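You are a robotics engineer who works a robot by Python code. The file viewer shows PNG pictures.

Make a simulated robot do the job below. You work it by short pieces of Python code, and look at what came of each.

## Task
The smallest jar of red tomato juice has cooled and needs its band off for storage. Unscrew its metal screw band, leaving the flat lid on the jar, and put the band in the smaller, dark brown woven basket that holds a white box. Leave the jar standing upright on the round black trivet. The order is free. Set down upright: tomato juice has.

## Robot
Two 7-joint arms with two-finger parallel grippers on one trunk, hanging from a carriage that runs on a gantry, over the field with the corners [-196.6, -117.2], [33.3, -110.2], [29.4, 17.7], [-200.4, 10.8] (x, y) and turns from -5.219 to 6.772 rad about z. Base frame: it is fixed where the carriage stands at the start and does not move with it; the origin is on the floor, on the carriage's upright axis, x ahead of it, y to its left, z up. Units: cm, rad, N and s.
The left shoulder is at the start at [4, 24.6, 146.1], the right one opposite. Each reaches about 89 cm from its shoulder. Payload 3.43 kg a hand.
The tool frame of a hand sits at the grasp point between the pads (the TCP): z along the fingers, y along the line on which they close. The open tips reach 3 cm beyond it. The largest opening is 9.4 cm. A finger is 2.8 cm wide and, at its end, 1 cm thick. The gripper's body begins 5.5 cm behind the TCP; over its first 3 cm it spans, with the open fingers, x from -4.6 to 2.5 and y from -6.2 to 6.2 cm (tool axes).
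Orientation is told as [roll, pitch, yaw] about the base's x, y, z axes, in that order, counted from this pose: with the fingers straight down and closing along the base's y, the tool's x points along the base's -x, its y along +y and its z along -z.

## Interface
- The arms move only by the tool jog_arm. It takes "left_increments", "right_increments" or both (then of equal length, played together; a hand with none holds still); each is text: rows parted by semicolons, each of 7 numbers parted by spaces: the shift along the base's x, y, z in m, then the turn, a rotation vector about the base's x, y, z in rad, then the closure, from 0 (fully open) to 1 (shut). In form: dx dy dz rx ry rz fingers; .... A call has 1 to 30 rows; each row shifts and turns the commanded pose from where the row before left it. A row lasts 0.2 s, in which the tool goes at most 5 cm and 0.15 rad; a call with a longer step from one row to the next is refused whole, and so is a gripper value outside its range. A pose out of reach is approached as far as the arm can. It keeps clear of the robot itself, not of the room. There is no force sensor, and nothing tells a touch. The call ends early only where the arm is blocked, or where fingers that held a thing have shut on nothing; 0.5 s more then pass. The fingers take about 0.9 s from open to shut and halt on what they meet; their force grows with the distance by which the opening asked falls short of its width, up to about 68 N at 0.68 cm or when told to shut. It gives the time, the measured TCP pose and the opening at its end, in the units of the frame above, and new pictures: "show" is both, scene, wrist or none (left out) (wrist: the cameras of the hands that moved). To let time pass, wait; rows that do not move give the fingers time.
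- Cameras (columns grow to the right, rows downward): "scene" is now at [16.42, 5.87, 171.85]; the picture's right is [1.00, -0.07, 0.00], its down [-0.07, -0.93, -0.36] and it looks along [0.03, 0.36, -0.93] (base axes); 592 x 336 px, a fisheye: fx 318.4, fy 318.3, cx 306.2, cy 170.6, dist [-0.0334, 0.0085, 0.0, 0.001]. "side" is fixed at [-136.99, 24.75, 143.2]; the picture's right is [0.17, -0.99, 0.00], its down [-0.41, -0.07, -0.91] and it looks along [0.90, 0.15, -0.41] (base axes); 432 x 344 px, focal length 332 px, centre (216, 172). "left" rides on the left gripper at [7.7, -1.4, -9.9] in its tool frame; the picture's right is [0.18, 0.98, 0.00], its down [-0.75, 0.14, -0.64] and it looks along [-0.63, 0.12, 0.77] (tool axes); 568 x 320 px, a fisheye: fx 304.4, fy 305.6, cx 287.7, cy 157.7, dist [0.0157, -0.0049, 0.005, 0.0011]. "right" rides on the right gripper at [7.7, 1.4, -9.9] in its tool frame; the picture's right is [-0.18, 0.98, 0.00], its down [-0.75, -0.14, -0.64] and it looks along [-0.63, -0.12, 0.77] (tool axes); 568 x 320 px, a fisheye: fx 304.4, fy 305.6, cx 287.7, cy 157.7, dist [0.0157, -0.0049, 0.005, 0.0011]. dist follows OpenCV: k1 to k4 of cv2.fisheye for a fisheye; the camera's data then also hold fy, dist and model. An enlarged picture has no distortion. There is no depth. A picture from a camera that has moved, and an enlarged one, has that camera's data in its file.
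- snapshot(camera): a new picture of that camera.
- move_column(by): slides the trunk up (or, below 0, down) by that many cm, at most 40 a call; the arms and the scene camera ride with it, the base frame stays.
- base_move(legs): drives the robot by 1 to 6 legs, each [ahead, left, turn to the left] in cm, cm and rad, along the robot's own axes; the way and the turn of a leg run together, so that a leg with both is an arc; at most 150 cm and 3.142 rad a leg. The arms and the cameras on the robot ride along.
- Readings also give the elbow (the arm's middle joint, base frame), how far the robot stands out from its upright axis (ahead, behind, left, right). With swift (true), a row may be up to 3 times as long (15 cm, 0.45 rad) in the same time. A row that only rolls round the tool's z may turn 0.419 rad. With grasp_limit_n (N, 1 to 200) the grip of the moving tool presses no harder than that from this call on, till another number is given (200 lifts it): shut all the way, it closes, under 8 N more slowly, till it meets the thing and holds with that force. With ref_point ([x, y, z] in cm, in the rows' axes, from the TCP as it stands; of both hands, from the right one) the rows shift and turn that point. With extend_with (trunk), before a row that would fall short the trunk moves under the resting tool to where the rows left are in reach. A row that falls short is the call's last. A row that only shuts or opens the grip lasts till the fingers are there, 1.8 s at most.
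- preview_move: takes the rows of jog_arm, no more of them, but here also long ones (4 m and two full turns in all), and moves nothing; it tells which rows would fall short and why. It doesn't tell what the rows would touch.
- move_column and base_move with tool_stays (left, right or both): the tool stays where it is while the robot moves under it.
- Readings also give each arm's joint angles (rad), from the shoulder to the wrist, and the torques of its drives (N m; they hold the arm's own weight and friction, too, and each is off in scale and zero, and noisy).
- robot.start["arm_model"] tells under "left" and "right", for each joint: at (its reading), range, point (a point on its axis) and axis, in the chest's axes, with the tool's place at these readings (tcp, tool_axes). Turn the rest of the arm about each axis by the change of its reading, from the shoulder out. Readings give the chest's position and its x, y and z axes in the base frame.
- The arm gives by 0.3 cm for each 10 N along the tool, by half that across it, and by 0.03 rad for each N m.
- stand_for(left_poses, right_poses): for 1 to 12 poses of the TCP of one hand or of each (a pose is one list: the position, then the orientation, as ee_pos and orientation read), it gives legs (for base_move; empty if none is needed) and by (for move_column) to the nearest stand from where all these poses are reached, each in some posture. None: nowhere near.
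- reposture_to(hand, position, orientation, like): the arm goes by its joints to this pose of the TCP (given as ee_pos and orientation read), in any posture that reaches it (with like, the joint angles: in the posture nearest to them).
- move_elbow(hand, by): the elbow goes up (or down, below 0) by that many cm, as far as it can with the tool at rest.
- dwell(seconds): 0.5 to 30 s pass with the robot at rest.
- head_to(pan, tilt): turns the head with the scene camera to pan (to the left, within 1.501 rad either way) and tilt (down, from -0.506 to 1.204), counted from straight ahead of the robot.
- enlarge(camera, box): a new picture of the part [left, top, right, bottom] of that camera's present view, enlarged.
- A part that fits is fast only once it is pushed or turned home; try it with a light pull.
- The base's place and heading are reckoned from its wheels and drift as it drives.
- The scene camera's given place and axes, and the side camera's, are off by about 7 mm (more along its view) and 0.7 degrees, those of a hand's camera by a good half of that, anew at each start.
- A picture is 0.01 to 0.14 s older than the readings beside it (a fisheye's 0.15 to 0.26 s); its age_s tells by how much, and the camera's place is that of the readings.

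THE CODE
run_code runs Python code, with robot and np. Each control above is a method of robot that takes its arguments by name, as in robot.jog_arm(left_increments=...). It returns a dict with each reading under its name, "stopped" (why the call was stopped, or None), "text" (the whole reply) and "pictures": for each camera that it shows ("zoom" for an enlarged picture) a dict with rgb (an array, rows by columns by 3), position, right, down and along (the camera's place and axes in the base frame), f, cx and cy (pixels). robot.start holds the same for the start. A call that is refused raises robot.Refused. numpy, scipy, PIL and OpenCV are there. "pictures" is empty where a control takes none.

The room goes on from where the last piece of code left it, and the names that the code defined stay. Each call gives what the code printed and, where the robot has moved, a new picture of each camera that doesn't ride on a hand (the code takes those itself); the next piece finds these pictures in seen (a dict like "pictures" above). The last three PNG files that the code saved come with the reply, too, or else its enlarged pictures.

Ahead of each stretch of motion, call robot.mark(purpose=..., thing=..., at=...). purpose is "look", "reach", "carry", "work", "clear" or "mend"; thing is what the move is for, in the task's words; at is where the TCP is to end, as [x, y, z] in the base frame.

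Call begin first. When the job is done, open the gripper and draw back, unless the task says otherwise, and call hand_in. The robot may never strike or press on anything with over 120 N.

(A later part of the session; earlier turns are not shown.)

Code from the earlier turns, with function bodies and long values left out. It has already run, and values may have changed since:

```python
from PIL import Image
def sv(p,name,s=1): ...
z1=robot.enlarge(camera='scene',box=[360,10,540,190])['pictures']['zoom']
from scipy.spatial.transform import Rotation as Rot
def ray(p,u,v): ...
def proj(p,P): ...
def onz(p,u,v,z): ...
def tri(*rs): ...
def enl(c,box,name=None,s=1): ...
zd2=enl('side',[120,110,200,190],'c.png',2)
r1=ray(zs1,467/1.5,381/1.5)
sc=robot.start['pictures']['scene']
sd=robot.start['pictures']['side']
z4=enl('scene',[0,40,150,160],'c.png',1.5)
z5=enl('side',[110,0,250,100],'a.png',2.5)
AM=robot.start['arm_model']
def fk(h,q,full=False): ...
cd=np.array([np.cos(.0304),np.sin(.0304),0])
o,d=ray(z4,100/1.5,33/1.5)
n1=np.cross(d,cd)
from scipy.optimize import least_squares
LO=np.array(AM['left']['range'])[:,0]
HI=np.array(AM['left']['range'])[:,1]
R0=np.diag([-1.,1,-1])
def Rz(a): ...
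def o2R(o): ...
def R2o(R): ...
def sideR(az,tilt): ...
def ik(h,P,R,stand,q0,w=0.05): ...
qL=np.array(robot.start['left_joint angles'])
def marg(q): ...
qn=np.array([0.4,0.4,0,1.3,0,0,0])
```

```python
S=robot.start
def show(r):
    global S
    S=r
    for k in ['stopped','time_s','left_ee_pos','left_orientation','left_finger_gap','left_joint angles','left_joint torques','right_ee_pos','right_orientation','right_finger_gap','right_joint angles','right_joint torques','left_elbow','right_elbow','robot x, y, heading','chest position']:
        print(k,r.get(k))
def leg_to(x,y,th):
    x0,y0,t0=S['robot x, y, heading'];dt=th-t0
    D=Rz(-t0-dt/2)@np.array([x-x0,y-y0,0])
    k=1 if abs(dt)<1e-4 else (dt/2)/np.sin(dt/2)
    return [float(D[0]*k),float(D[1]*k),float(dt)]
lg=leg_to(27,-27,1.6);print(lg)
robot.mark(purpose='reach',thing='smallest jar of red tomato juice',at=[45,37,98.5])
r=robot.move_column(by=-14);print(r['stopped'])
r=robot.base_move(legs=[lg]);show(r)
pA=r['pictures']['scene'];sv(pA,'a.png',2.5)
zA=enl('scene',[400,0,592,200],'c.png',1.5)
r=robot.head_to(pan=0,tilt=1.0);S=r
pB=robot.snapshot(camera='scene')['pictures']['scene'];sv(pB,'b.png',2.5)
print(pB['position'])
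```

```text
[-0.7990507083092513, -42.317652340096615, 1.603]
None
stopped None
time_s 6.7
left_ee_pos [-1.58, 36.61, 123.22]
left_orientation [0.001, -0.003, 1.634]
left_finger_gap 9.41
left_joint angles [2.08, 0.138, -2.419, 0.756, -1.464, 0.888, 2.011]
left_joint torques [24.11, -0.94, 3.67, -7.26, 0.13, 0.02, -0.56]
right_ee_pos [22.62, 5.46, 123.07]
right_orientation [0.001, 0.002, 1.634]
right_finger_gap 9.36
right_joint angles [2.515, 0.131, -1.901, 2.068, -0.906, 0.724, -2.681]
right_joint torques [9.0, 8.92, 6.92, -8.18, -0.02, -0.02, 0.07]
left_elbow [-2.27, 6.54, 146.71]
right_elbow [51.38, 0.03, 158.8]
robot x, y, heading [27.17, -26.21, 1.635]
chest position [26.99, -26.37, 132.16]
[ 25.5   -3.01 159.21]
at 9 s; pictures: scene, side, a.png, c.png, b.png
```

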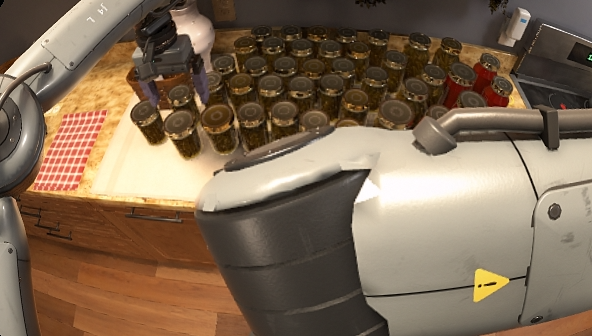

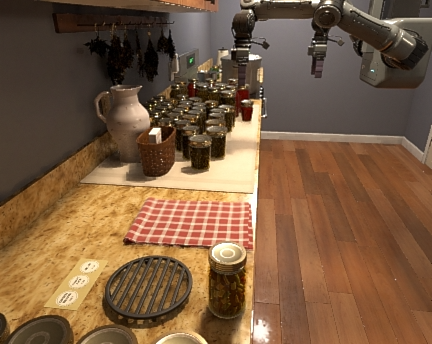

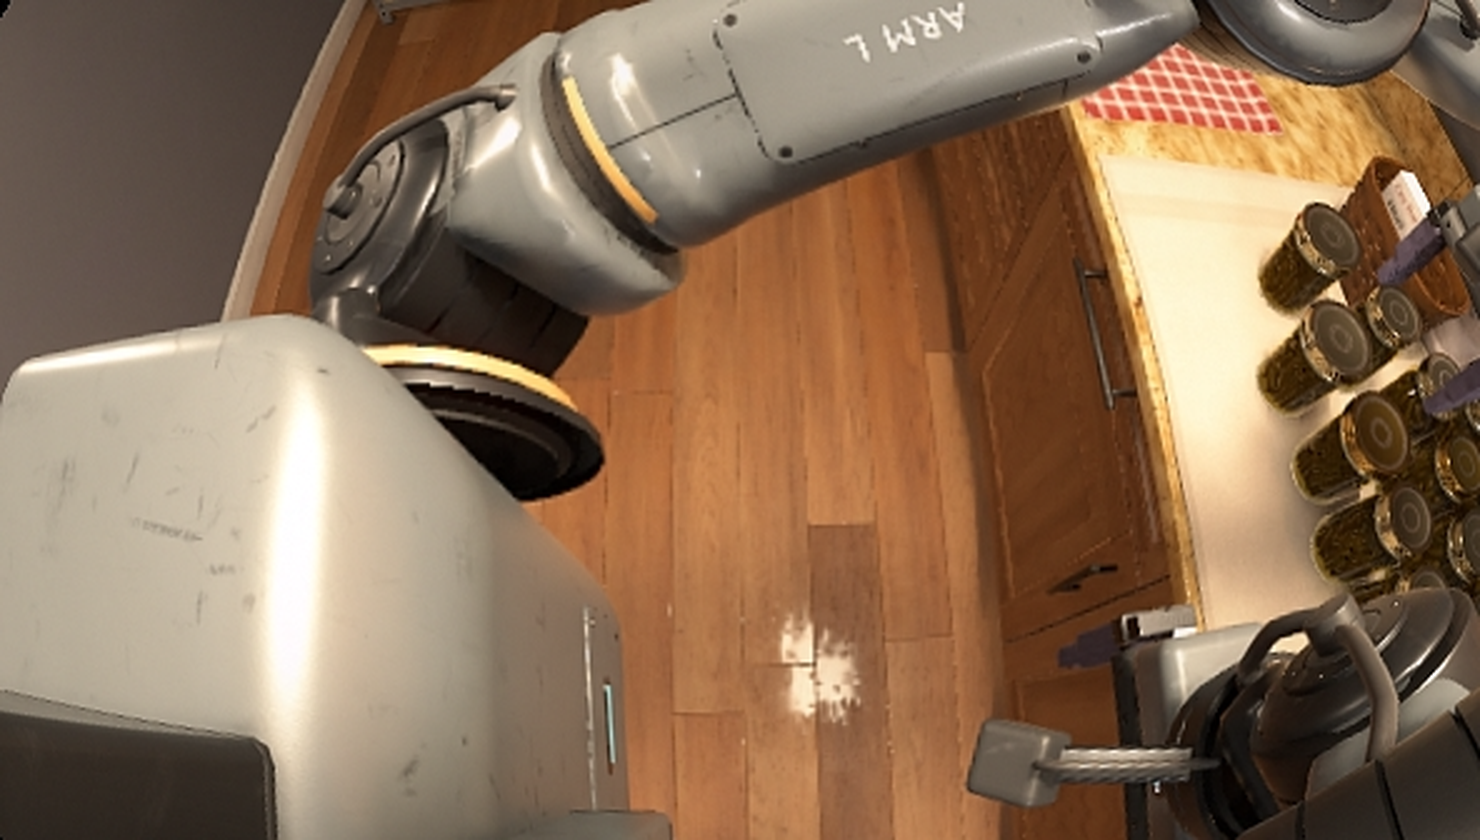

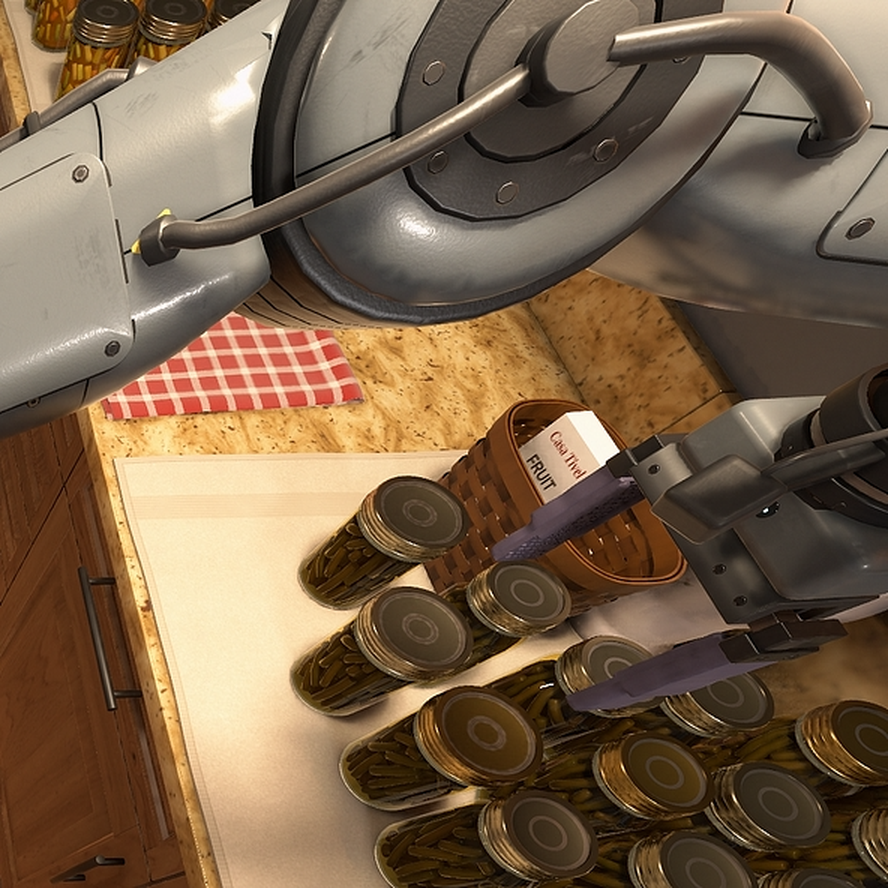

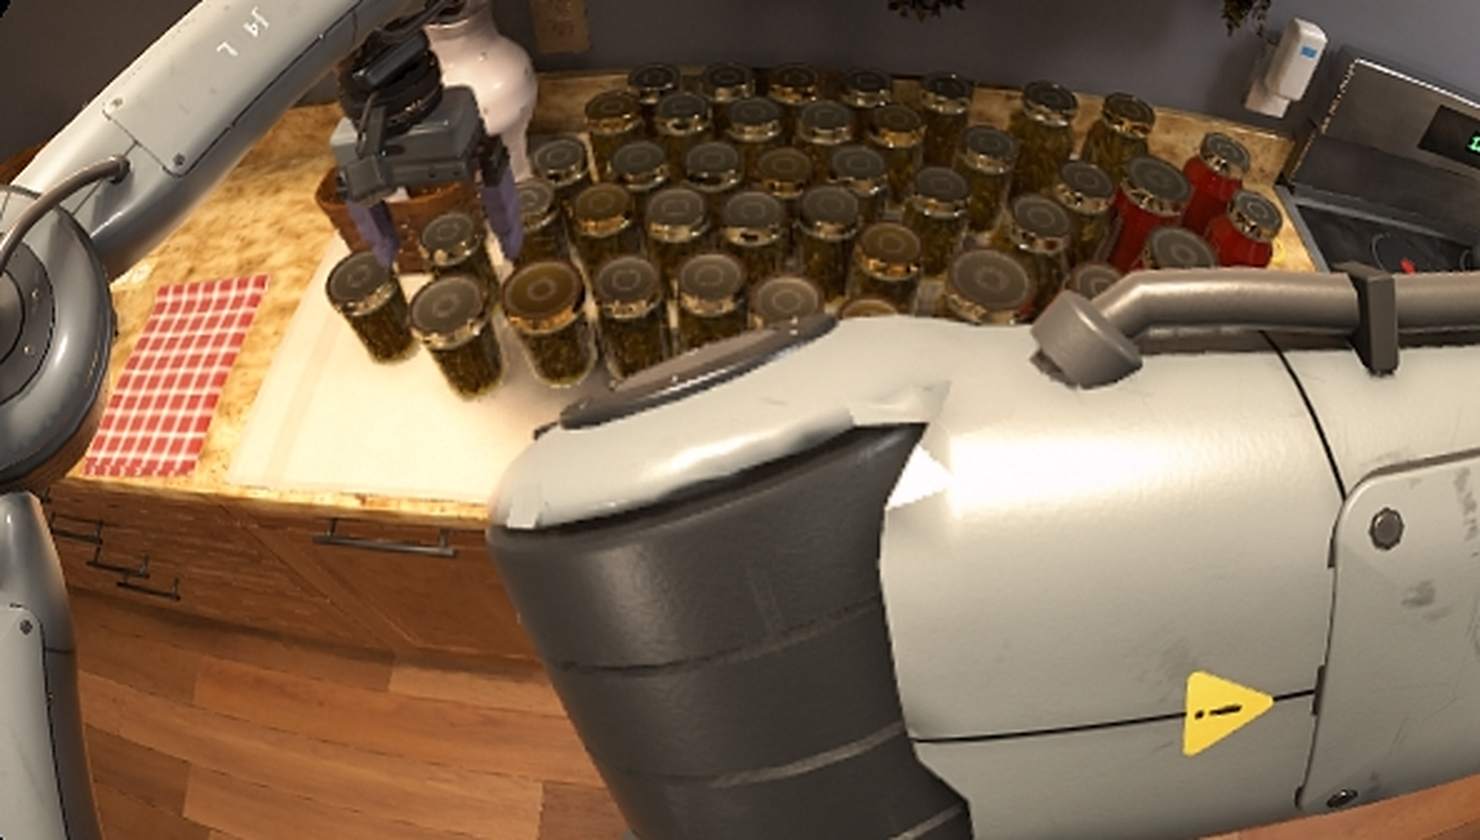

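```python
def stand():
    c=S['chest position'];return (c[0],c[1],S['robot x, y, heading'][2],c[2])
def wfk(h,q,st=None):
    x,y,th,zc=st or stand();p,T,pts,ax=fk(h,q,True)
    return Rz(th)@p+[x,y,zc],Rz(th)@T,(Rz(th)@pts.T).T+[x,y,zc]
AZ=1.85;TILT=0.1
Rg=sideR(AZ,TILT)
pre=np.array([45,37,99.5])-14*Rg[:,2]
qp,e,pts=ik('right',pre,Rg,stand(),np.array([0.4,0.7,-0.95,1.8,0.3,-0.3,-2.34]));print(pre,qp,e,pts[3])
q0=np.array(S['right_joint angles'])
for s in np.linspace(0,1,11):
    p,T,pts=wfk('right',q0+(qp-q0)*s);print(round(s,1),p,T[:,2],pts[3])
def rows_for(h,way,step=4.0,rstep=0.13,n=None,ease=True,start=None):
    # way: list of (P,R,closure); smooth (corner-rounded by spline) path from the present pose
    from scipy.interpolate import PchipInterpolator
    from scipy.spatial.transform import Slerp
    P0,Ra,c0=start or CMD[h]
    Ps=np.array([P0]+[w[0] for w in way],float);Rs=Rot.from_matrix([Ra]+[w[1] for w in way]);cs=[c0]+[w[2] for w in way]
    seg=[max(np.linalg.norm(Ps[i+1]-Ps[i])/step,(Rs[i+1]*Rs[i].inv()).magnitude()/rstep,1e-3) for i in range(len(way))]
    T=np.r_[0,np.cumsum(seg)]
    if n is None:n=int(np.ceil(T[-1]))+(1 if ease else 0)
    w=np.ones(n)
    if ease and n>2:w[0]=w[-1]=0.5
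    ts=np.clip(np.r_[0,np.cumsum(w)]/w.sum()*T[-1],0,T[-1])
    pp=PchipInterpolator(T,Ps)(ts);rr=Slerp(T,Rs)(ts);cc=np.interp(ts,T,cs)
    return [list((pp[i+1]-pp[i])/100)+list((rr[i+1]*rr[i].inv()).as_rotvec())+[cc[i+1]] for i in range(n)]
def txt(rows):return '; '.join(' '.join('%.6f'%v for v in r) for r in rows)
CMD={}
def sync(h,c=None):
    CMD[h]=(np.array(S[h+'_ee_pos'],float),o2R(S[h+'_orientation']),CMD[h][2] if c is None else c)
sync('left',0);sync('right',0)
rw=rows_for('right',[(pre,Rg,0)])
print(len(rw));print(robot.preview_move(right_increments=txt(rw))['text'])
```

```text
[ 48.839  23.609 100.898] [ 0.056  1.047 -0.939  2.105  0.731 -0.301 -2.461] 9.256610774285376e-05 [ 79.154 -16.096 113.153]
0.0 [ 22.64    5.396 123.231] [-0.     0.001 -1.   ] [ 51.478  -0.008 159.092]
0.1 [ 17.273   2.368 121.575] [-0.272 -0.215 -0.938] [ 54.136   5.722 153.286]
0.2 [ 12.907   0.481 122.52 ] [-0.531 -0.386 -0.754] [ 56.902   9.647 146.28 ]
0.3 [ 10.144   0.986 124.954] [-0.749 -0.453 -0.484] [ 59.767  11.508 138.67 ]
0.4 [  9.467   4.273 127.268] [-0.904 -0.383 -0.188] [ 62.709  11.243 131.099]
0.5 [ 11.173   9.757 127.929] [-0.98  -0.186  0.064] [ 65.689   8.995 124.197]
0.6 [ 15.317  16.105 125.988] [-0.971  0.096  0.221] [ 68.657   5.1   118.51 ]
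0.7 [ 21.692  21.708 121.36 ] [-0.878  0.401  0.26 ] [ 71.554   0.046 114.445]
0.8 [ 29.844  25.195 114.786] [-0.717  0.67   0.194] [ 74.313  -5.578 112.222]
0.9 [ 39.137  25.823 107.521] [-0.507  0.86   0.059] [ 76.868 -11.153 111.856]
1.0 [ 48.839  23.609 100.898] [-0.274  0.956 -0.1  ] [ 79.154 -16.096 113.153]
24
every row is in reach
at 9 s; pictures: scene, side
```

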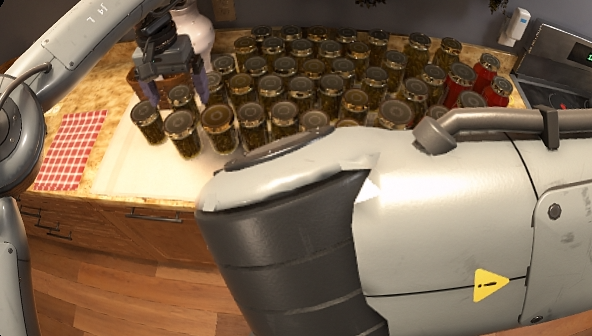

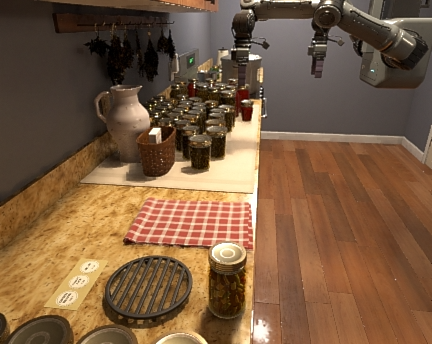

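```python
z6=enl('side',[215,0,285,75],'a.png',2.5)
PL=np.array(S['left_ee_pos']);RL=o2R(S['left_orientation'])
print('px/cm',2.5*z6['f']/np.dot(PL-z6['position'],z6['along']),proj(z6,[PL,PL+RL@[7.7,-1.4,-9.9],PL+RL@[0,0,-19]])*2.5)
st2=(-66,-7,1.8,132.1)
def remap(P,R,a,b):
    # pose P,R valid at stand a -> the same arm pose at stand b
    M=Rz(b[2]-a[2]);return M@(np.array(P,float)-[a[0],a[1],a[3]])+[b[0],b[1],b[3]],M@R
Pt,Rt=remap([-88,47,101],sideR(2.65,0.05),st2,stand());print(Pt,R2o(Rt))
def long_rows(h,way):
    P,R,c=CMD[h];out=[]
    for p,r,c in way:
        out.append(list((np.array(p)-P)/100)+list(Rot.from_matrix(r@R.T).as_rotvec())+[c]);P=np.array(p);R=r
    return out
print(robot.preview_move(right_increments=txt(long_rows('right',[(pre,Rg,0),([45,37,98.5],Rg,0),([45,35,104],Rg,0),(Pt+[10,-5,8],Rt,0),(Pt,Rt,0)])))['text'])
Pl,Rl=remap([-94,44,123],o2R([0,0,1.8]),st2,stand());print(Pl,ik('left',Pl,Rl,stand(),qL)[:2])
```

```text
px/cm 28.867184172384377 [[467.787 884.383]
 [708.408 579.788]
 [488.49  284.268]]
[ 14.178  30.5   101.06 ] [ 0.     1.521 -0.657]
every row is in reach
[  7.767  28.526 123.06 ] (array([ 2.202,  0.315, -2.104,  1.374, -1.396,  0.643,  2.524]), np.float64(0.00024776369943592586))
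at 9 s; pictures: scene, side, a.png
```

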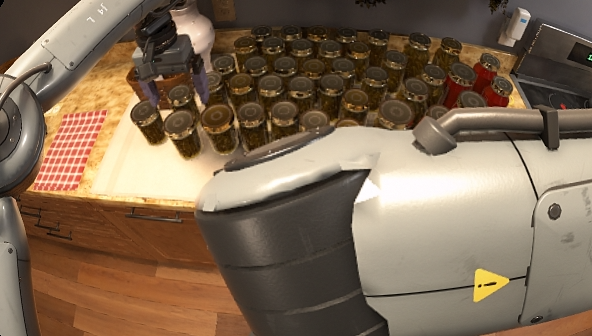

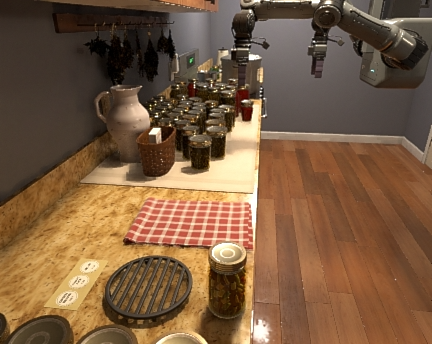

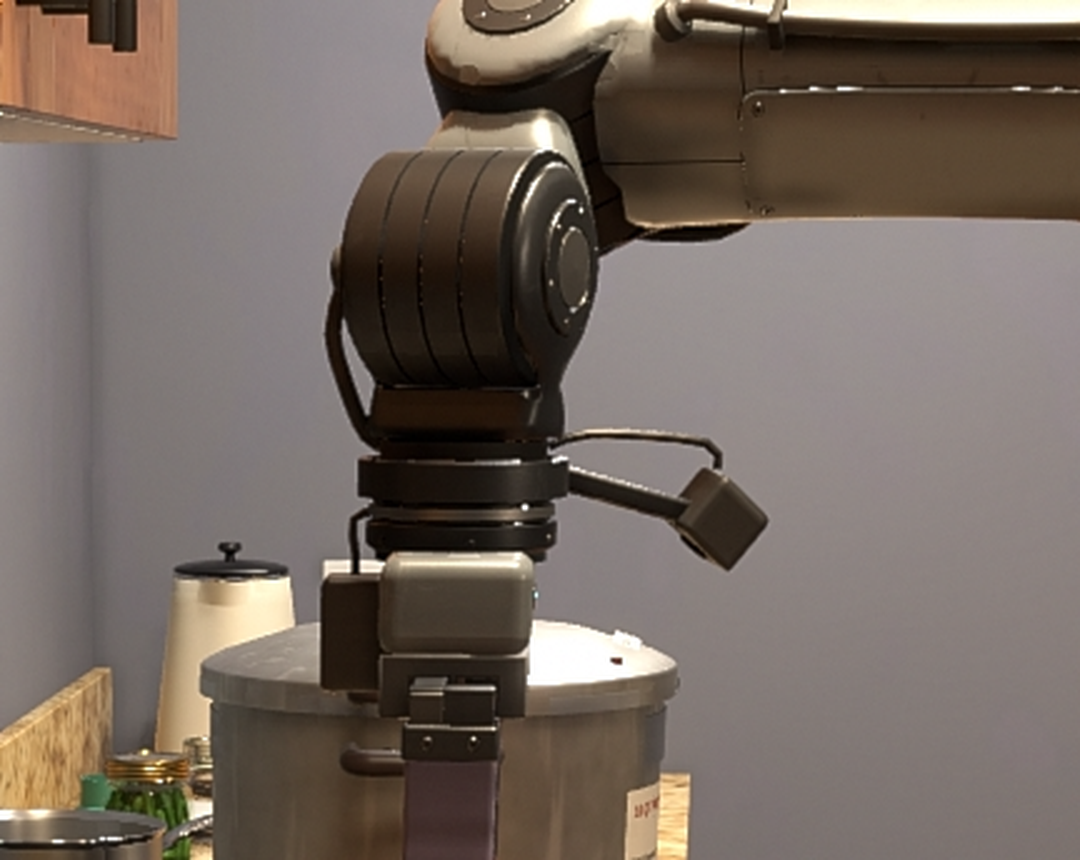

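```python
TILT=0.07;Rg=sideR(AZ,TILT)
pre=np.array([45,37,99.5])-14*Rg[:,2]
def apply(h,rows):
    P,R,c=CMD[h];P=P.copy()
    for r in rows:
        P=P+np.array(r[:3])*100;R=Rot.from_rotvec(r[3:6]).as_matrix()@R;c=r[6]
    CMD[h]=(P,R,c)
def go(left=None,right=None,**kw):
    a={}
    if left:a['left_increments']=txt(left)
    if right:a['right_increments']=txt(right)
    r=robot.jog_arm(**a,**kw)
    if left:apply('left',left)
    if right:apply('right',right)
    show(r);return r
def addyaw(rows,ang):
    n=len(rows);w=np.ones(n)
    if n>2:w[0]=w[-1]=0.5
    w/=w.sum()
    for r,k in zip(rows,w):r[5]+=ang*k
    return rows
rw=rows_for('right',[(pre,Rg,0)]);n=len(rw)
Pl,_=remap([-92,44,123],np.eye(3),st2,stand())
lw=addyaw(rows_for('left',[(Pl,CMD['left'][1],0)],n=n),-0.14*(n-1))
pv=robot.preview_move(left_increments=txt(lw),right_increments=txt(rw))['text'];print(n,pv)
if 'every row is in reach' in pv:
    robot.mark(purpose='reach',thing='smallest jar of red tomato juice',at=[45,37,98.5])
    r=go(lw,rw)
    pR=robot.snapshot(camera='right')['pictures']['right'];sv(pR,'a.png',2)
    pS=robot.snapshot(camera='scene')['pictures']['scene']
    u,v=proj(pS,[45,37,98])[0]
    zs2=enl('scene',[int(u-40),int(v-40),int(u+40),int(v+40)],'b.png',1.5)
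```

```text
24 every row is in reach
stopped None
time_s 13.8
left_ee_pos [9.58, 28.07, 123.08]
left_orientation [-0.003, 0.002, -1.585]
left_finger_gap 9.41
left_joint angles [2.316, 0.239, -2.281, 1.454, -1.175, 0.768, -0.541]
left_joint torques [20.9, 0.38, 6.29, -7.07, 0.19, 0.04, -0.51]
right_ee_pos [48.94, 23.36, 100.61]
right_orientation [0.005, 1.492, -1.286]
right_finger_gap 9.36
right_joint angles [0.96, 1.075, -2.094, 2.051, 1.199, -0.424, -2.293]
right_joint torques [7.74, 7.57, 7.53, 5.2, 1.91, 0.79, -0.01]
left_elbow [-5.15, 1.56, 153.27]
right_elbow [78.97, -4.57, 120.05]
robot x, y, heading [27.19, -26.21, 1.635]
chest position [27.01, -26.38, 132.14]
at 14 s; pictures: scene, side, a.png, b.png
```

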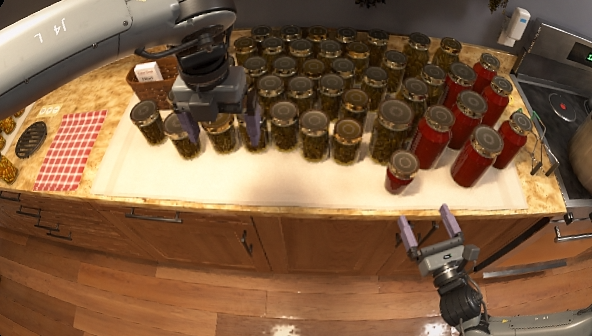

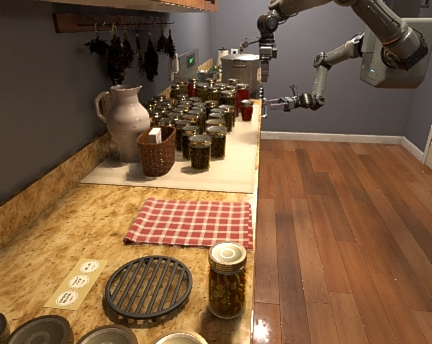

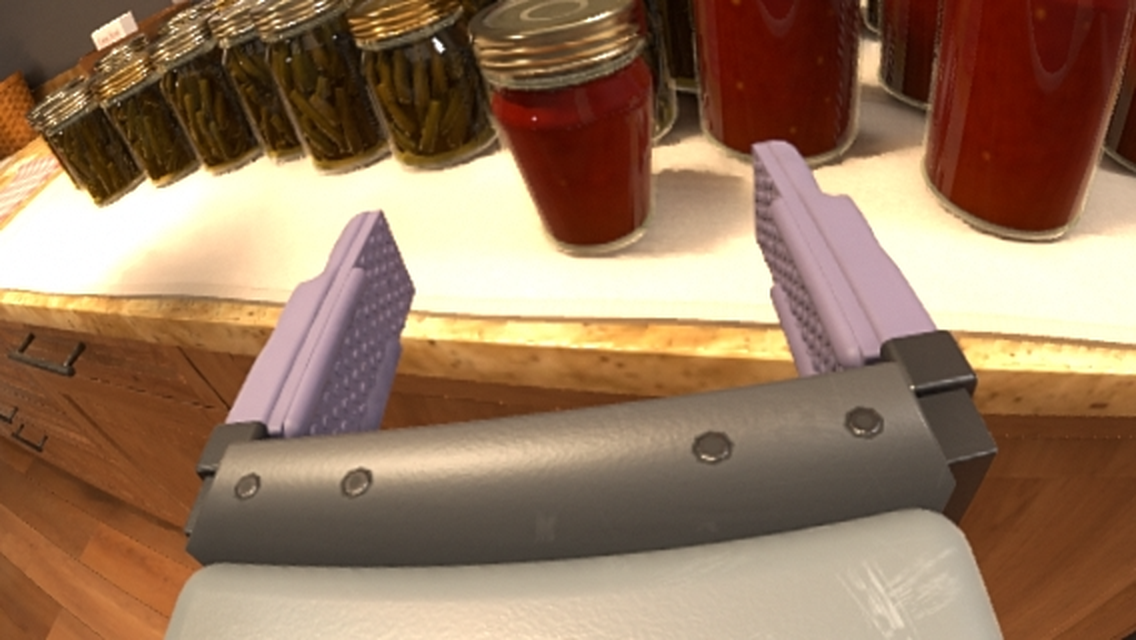

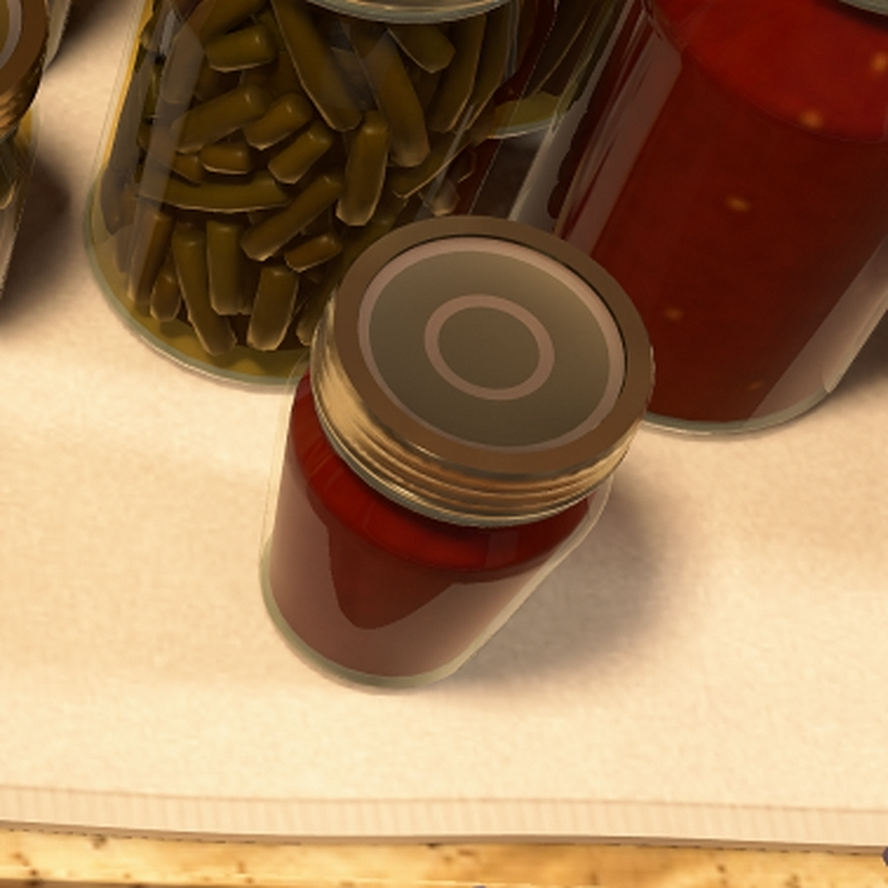

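```python
from PIL import ImageDraw
def circ(c,r,R=np.eye(3),n=60):
    a=np.linspace(0,2*np.pi,n);return np.array(c)+(R@np.stack([r*np.cos(a),r*np.sin(a),0*a])).T
def over(p,name,s,curves=(),pts=()):
    im=Image.fromarray(p['rgb']);im=im.resize((int(im.width*s),int(im.height*s)),Image.LANCZOS);d=ImageDraw.Draw(im)
    for c in curves:
        for u,v in proj(p,c)*s:d.ellipse([u-1,v-1,u+1,v+1],fill=(0,255,0))
    if len(pts):
        for u,v in proj(p,pts)*s:d.ellipse([u-3,v-3,u+3,v+3],outline=(0,255,255))
    im.save(name)
def tips(h):
    P=np.array(S[h+'_ee_pos']);R=o2R(S[h+'_orientation']);g=S[h+'_finger_gap']/2
    return np.array([P+R@[x,y,z] for z in (3,) for y in(-g,g) for x in(-1.4,1.4)]+[P])
print('scene+right',tri(ray(zs2,490/1.5,346/1.5),ray(pR,551/2,10/2)))
print('scene0+scene1',tri(ray(zs2,490/1.5,346/1.5),r1))
zr=enl('right',[160,0,420,160]);zd3=enl('side',[232,80,302,136])
u,v=proj(pS,[47,29,100])[0];zs3=enl('scene',[int(u-65),int(v-65),int(u+65),int(v+65)])
J=tri(ray(zs2,490/1.5,346/1.5),ray(pR,551/2,10/2))[0]
def jarc(J,R=np.eye(3)):return [circ(J,3.5,R),circ(J-R[:,2]*1.75,3.5,R),circ(J-R[:,2]*4,3.55,R),circ(J-R[:,2]*11,2.75,R)]
over(zr,'a.png',2,jarc(J),tips('right'));over(zd3,'b.png',2.5,jarc(J),tips('right'));over(zs3,'c.png',1.6,jarc(J),tips('right'))
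```

```text
scene+right (array([ 44.919,  36.572, 102.829]), [np.float64(0.10735324032169359), np.float64(0.10735324032171309)])
scene0+scene1 (array([ 45.003,  36.678, 102.779]), [np.float64(0.03010305464822241), np.float64(0.03010305464821671)])
at 14 s; pictures: a.png, b.png, c.png
```

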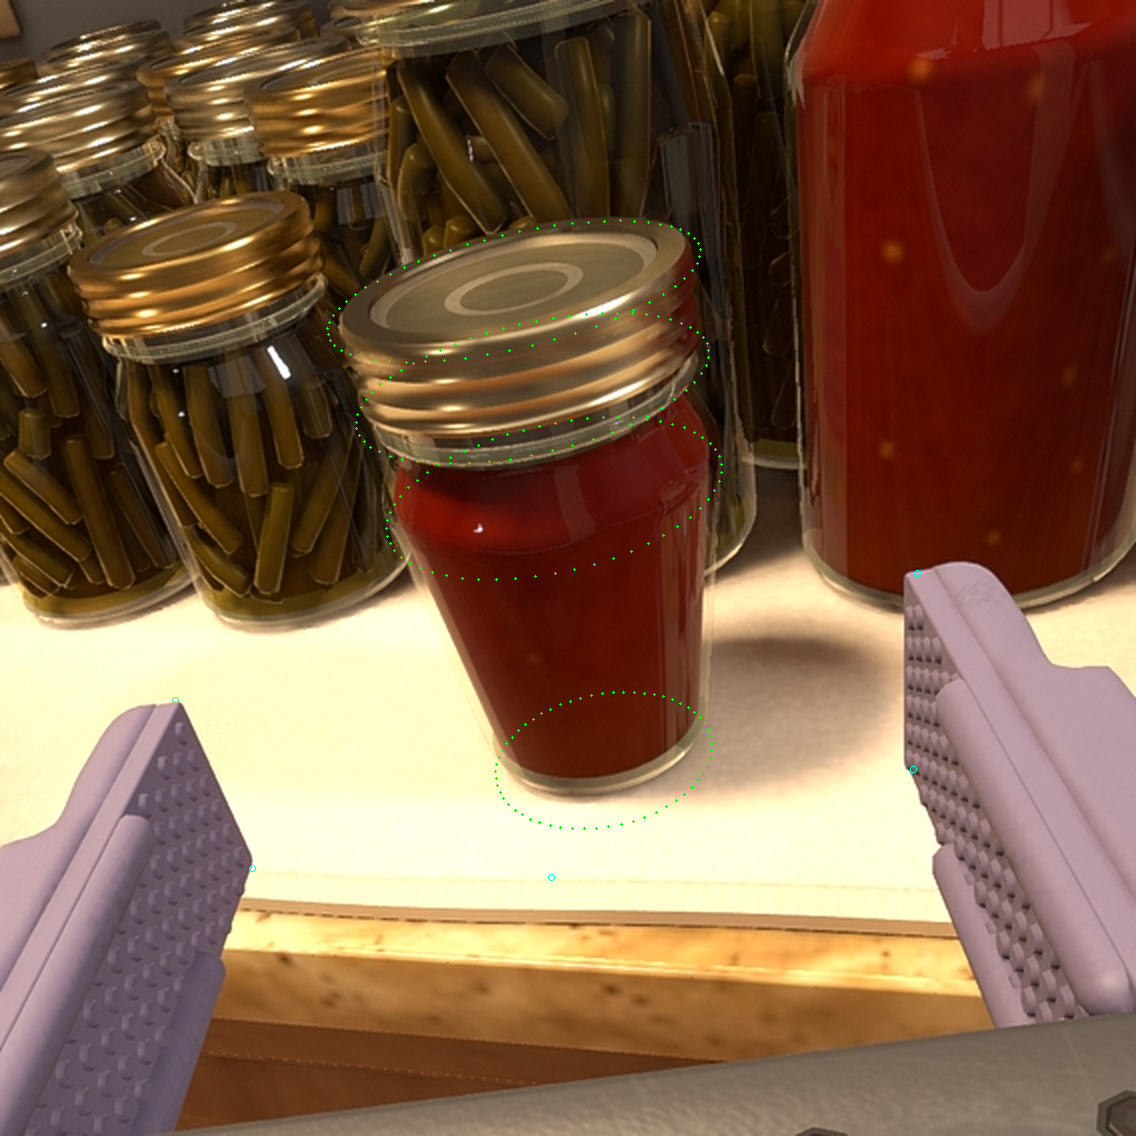

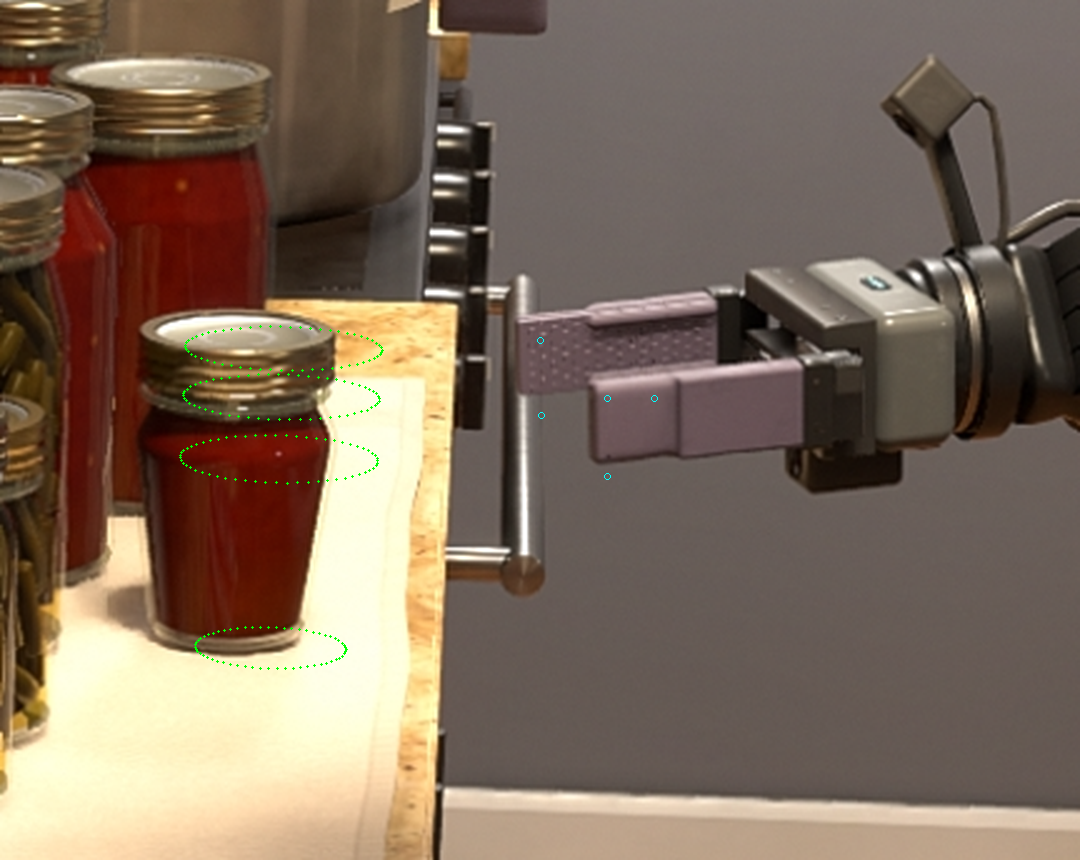

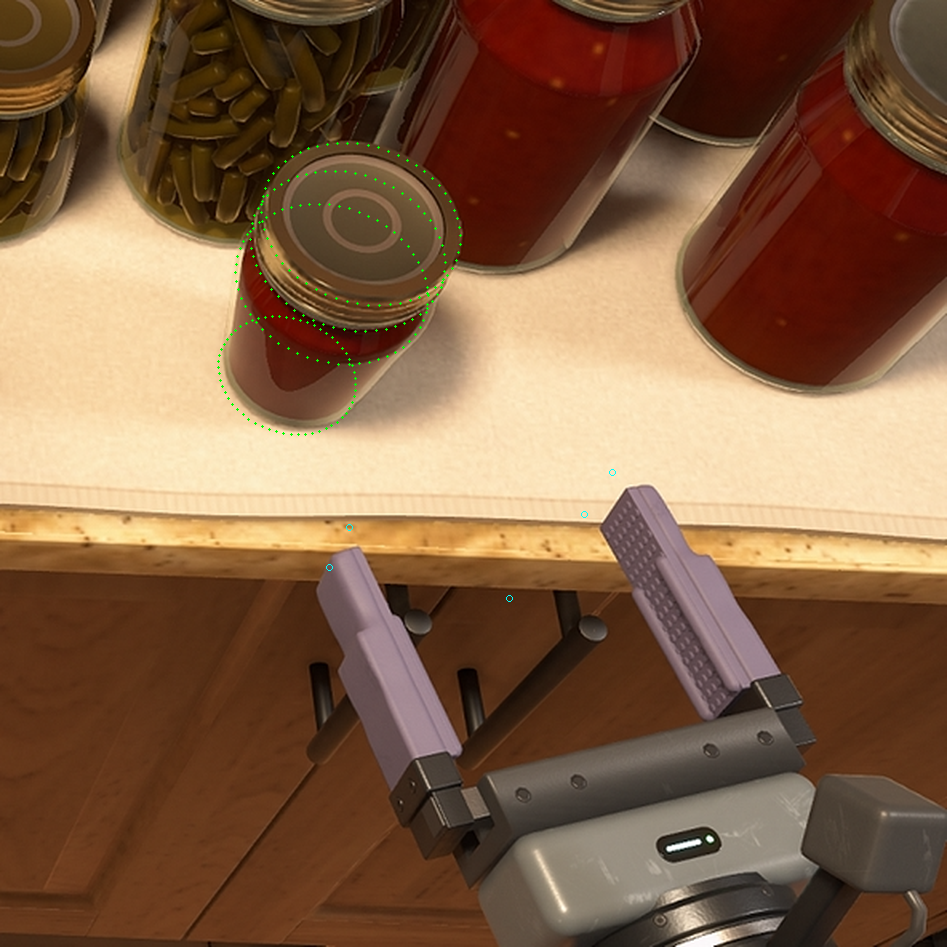

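```python
ra=ray(zr,(513+2)/2,(287+1)/2); rb=ray(zd3,(238+19)/2.5,(328+19)/2.5); rc=ray(zs3,(362-17)/1.6,(221-17)/1.6)
print(tri(ra,rb,rc),tri(ra,rb),tri(rb,rc),tri(ra,rc))
J=tri(ra,rb,rc)[0]
def jarc(J,R=np.eye(3)):return [circ(J,3.45,R),circ(J-R[:,2]*1.75,3.5,R),circ(J-R[:,2]*3.9,3.55,R),circ(J-R[:,2]*11.2,2.7,R)]
over(zr,'a.png',2,jarc(J),tips('right'))
G=J+[0,0,-4.6]-0.7*Rg[:,2];print(G)
```

```text
(array([ 44.616,  37.471, 102.68 ]), [np.float64(0.17243117329446345), np.float64(0.20503940963047426), np.float64(0.1058285905032353)]) (array([ 44.724,  37.452, 102.695]), [np.float64(0.17415997788545814), np.float64(0.17415997788549523)]) (array([ 44.468,  37.418, 102.864]), [np.float64(0.09090957296944151), np.float64(0.09090957296945576)]) (array([ 44.596,  37.612, 102.458]), [np.float64(0.018458985791401858), np.float64(0.01845898579138107)])
[44.808 36.8   98.128]
at 14 s; pictures: a.png
```

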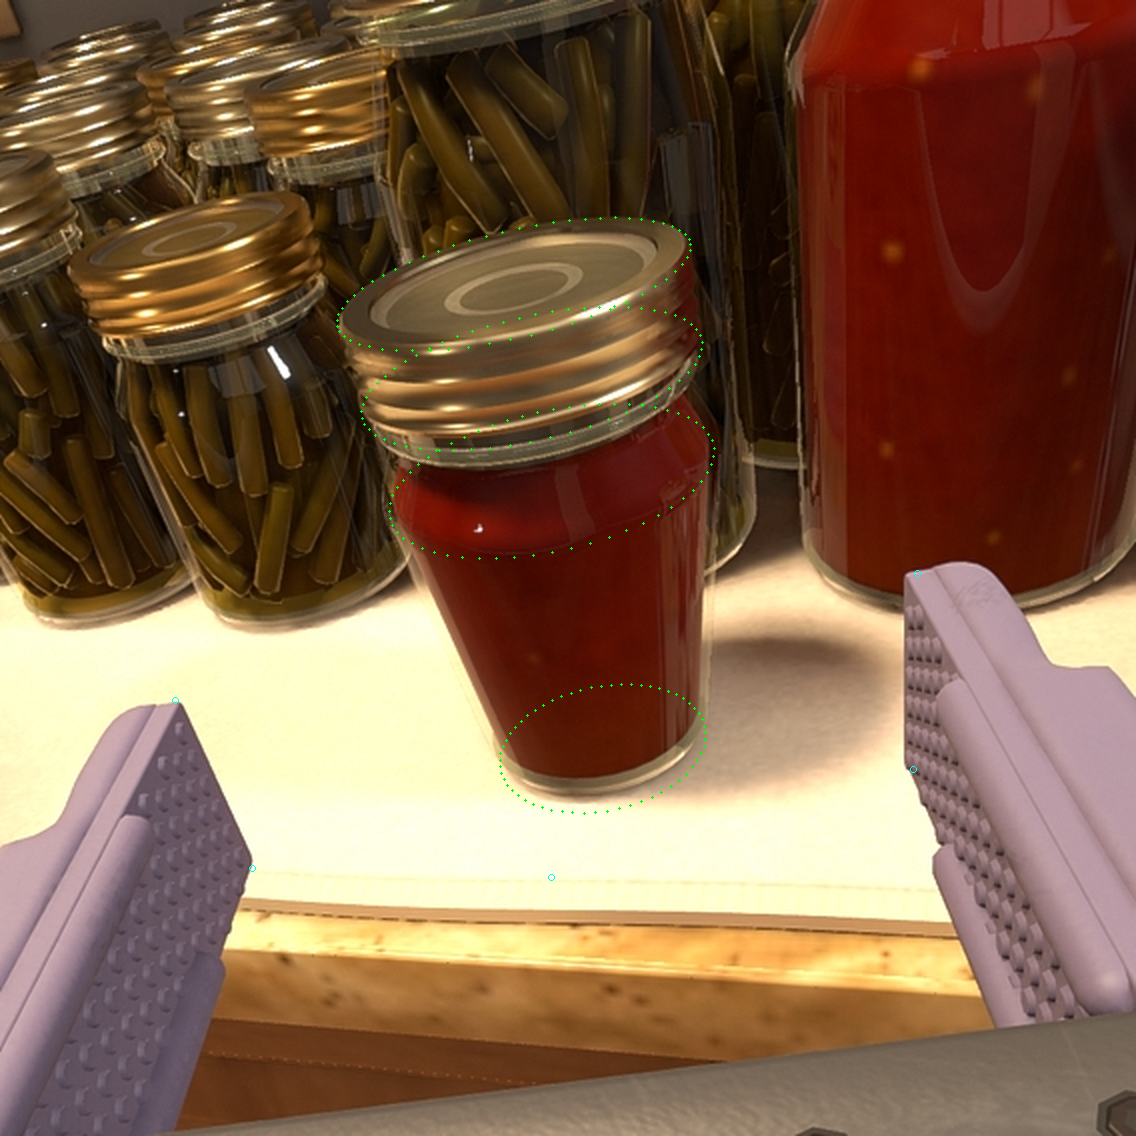

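```python
J=np.array([44.66,37.5,102.7]);G=J+[0,0,-4.6]-0.6*Rg[:,2]
rw=rows_for('right',[(G-6*Rg[:,2],Rg,0),(G,Rg,0)],step=2.4);n=len(rw)
lw=addyaw([[0.]*7 for i in range(n)],-0.13*(n-1))
pv=robot.preview_move(left_increments=txt(lw),right_increments=txt(rw))['text'];print(n,pv)
if 'every row is in reach' in pv:
    robot.mark(purpose='reach',thing='smallest jar of red tomato juice',at=G.tolist())
    r=go(lw,rw)
    pR=robot.snapshot(camera='right')['pictures']['right'];over(pR,'a.png',2,jarc(J),tips('right'))
    zd4=enl('side',[222,80,292,136],'b.png',2.5)
    u,v=proj(pS,[45,35,99])[0];zs4=enl('scene',[int(u-50),int(v-50),int(u+50),int(v+50)],'c.png',1.5)
```

```text
7 every row is in reach
stopped None
time_s 15.7
left_ee_pos [9.59, 28.12, 123.06]
left_orientation [-0.005, -0.003, -2.365]
left_finger_gap 9.41
left_joint angles [2.332, 0.229, -2.313, 1.463, -1.136, 0.784, -1.302]
left_joint torques [20.12, 0.7, 5.94, -6.48, 0.15, -0.14, -0.48]
right_ee_pos [44.89, 36.82, 98.26]
right_orientation [0.004, 1.494, -1.286]
right_finger_gap 9.36
right_joint angles [1.028, 0.826, -1.939, 1.623, 0.895, -0.482, -1.977]
right_joint torques [11.93, 6.4, 9.55, 2.65, 2.07, 0.39, 0.0]
left_elbow [-4.69, 1.6, 153.68]
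right_elbow [73.19, 1.53, 118.22]
robot x, y, heading [27.19, -26.21, 1.635]
chest position [27.01, -26.38, 132.2]
at 16 s; pictures: scene, side, a.png, b.png, c.png
```

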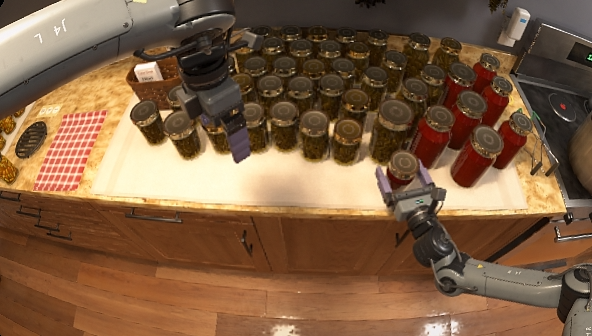

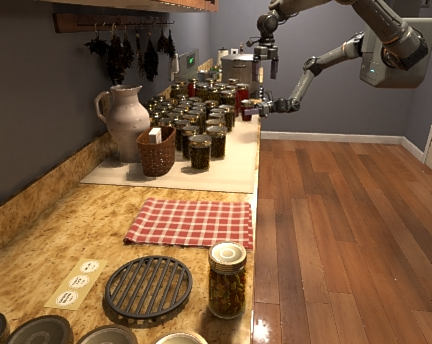

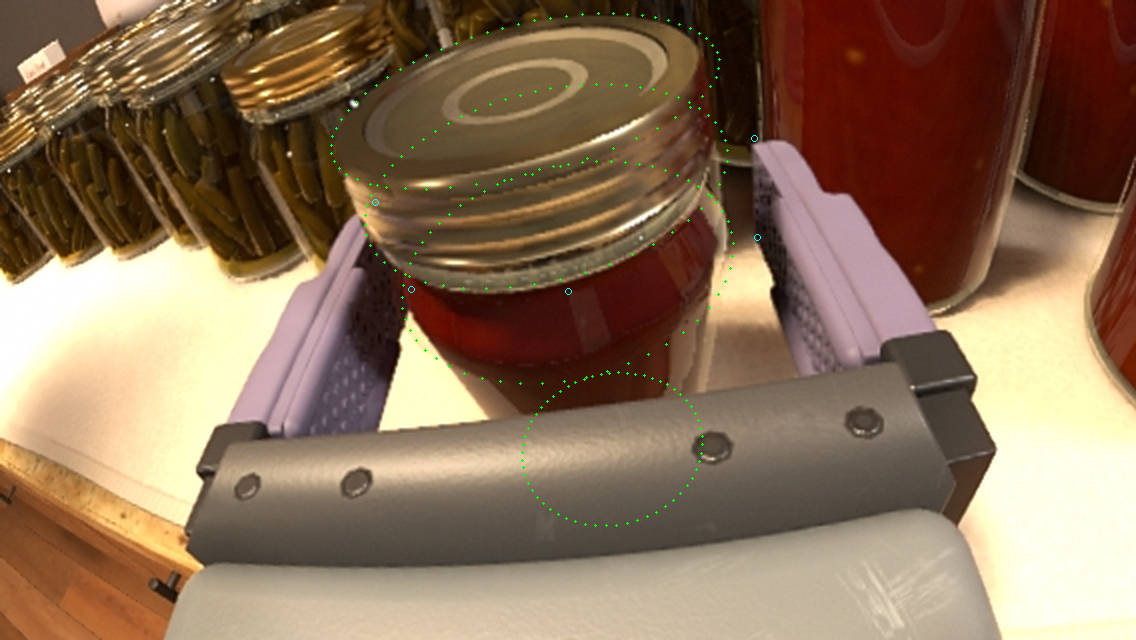

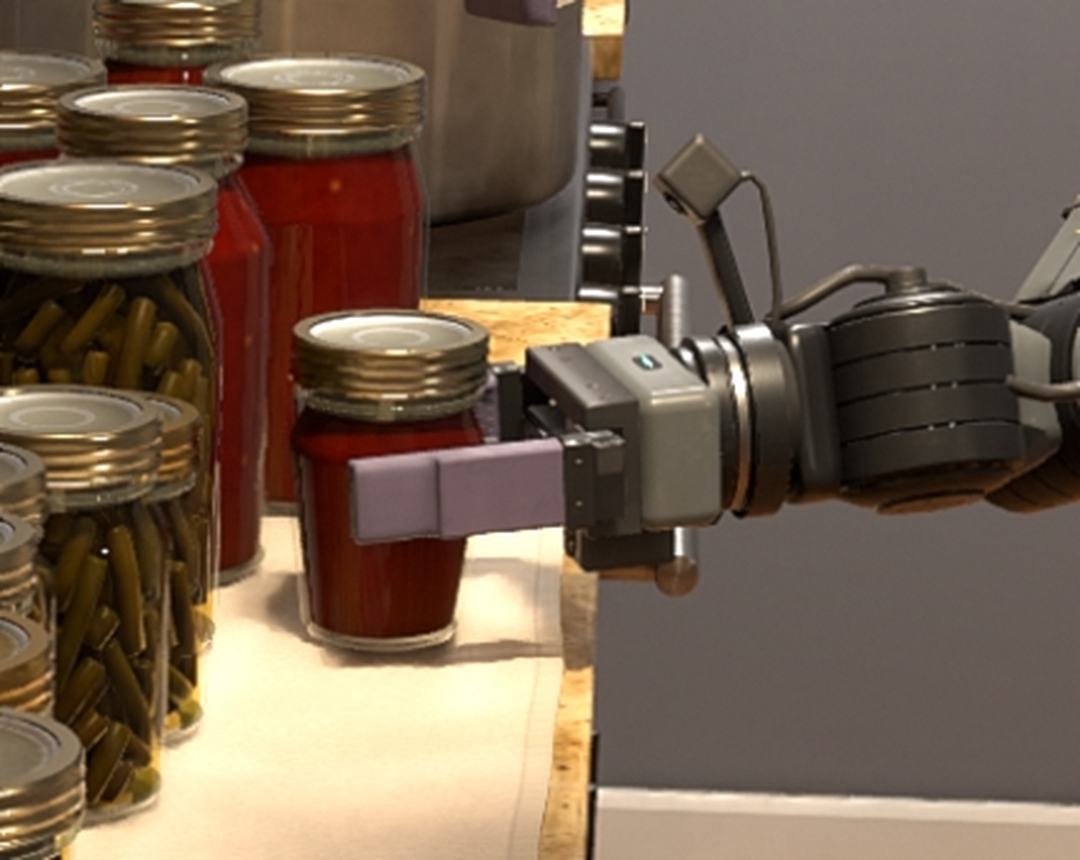

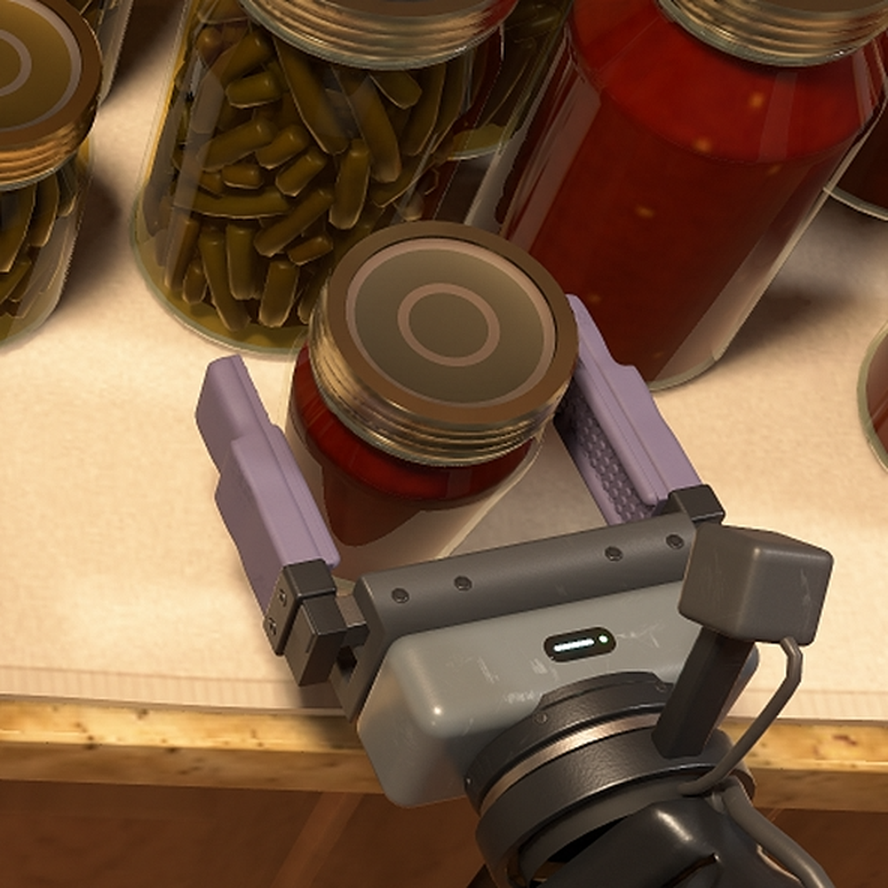

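```python
r=go(right=[[0,0,0,0,0,0,1.]],grasp_limit_n=60)
Pgr=np.array(S['right_ee_pos']);Rgr=o2R(S['right_orientation'])
pR0=robot.snapshot(camera='right')['pictures']['right'];over(pR0,'a.png',2,jarc(J),tips('right'))
zd4=enl('side',[222,80,292,136],'b.png',2.5)
```

```text
stopped None
time_s 17.3
left_ee_pos [9.59, 28.12, 123.06]
left_orientation [-0.003, 0.0, -2.362]
left_finger_gap 9.41
left_joint angles [2.332, 0.229, -2.311, 1.463, -1.136, 0.784, -1.3]
left_joint torques [20.15, 0.53, 6.08, -6.91, 0.3, -0.16, -0.49]
right_ee_pos [44.85, 36.81, 98.25]
right_orientation [-0.007, 1.494, -1.296]
right_finger_gap 7.44
right_joint angles [1.026, 0.826, -1.937, 1.621, 0.897, -0.48, -1.977]
right_joint torques [10.79, 6.08, 8.92, 1.87, 1.59, 0.15, -0.02]
left_elbow [-4.69, 1.6, 153.68]
right_elbow [72.65, 1.35, 118.06]
robot x, y, heading [27.19, -26.21, 1.635]
chest position [27.01, -26.37, 132.2]
at 17 s; pictures: scene, side, a.png, b.png
```

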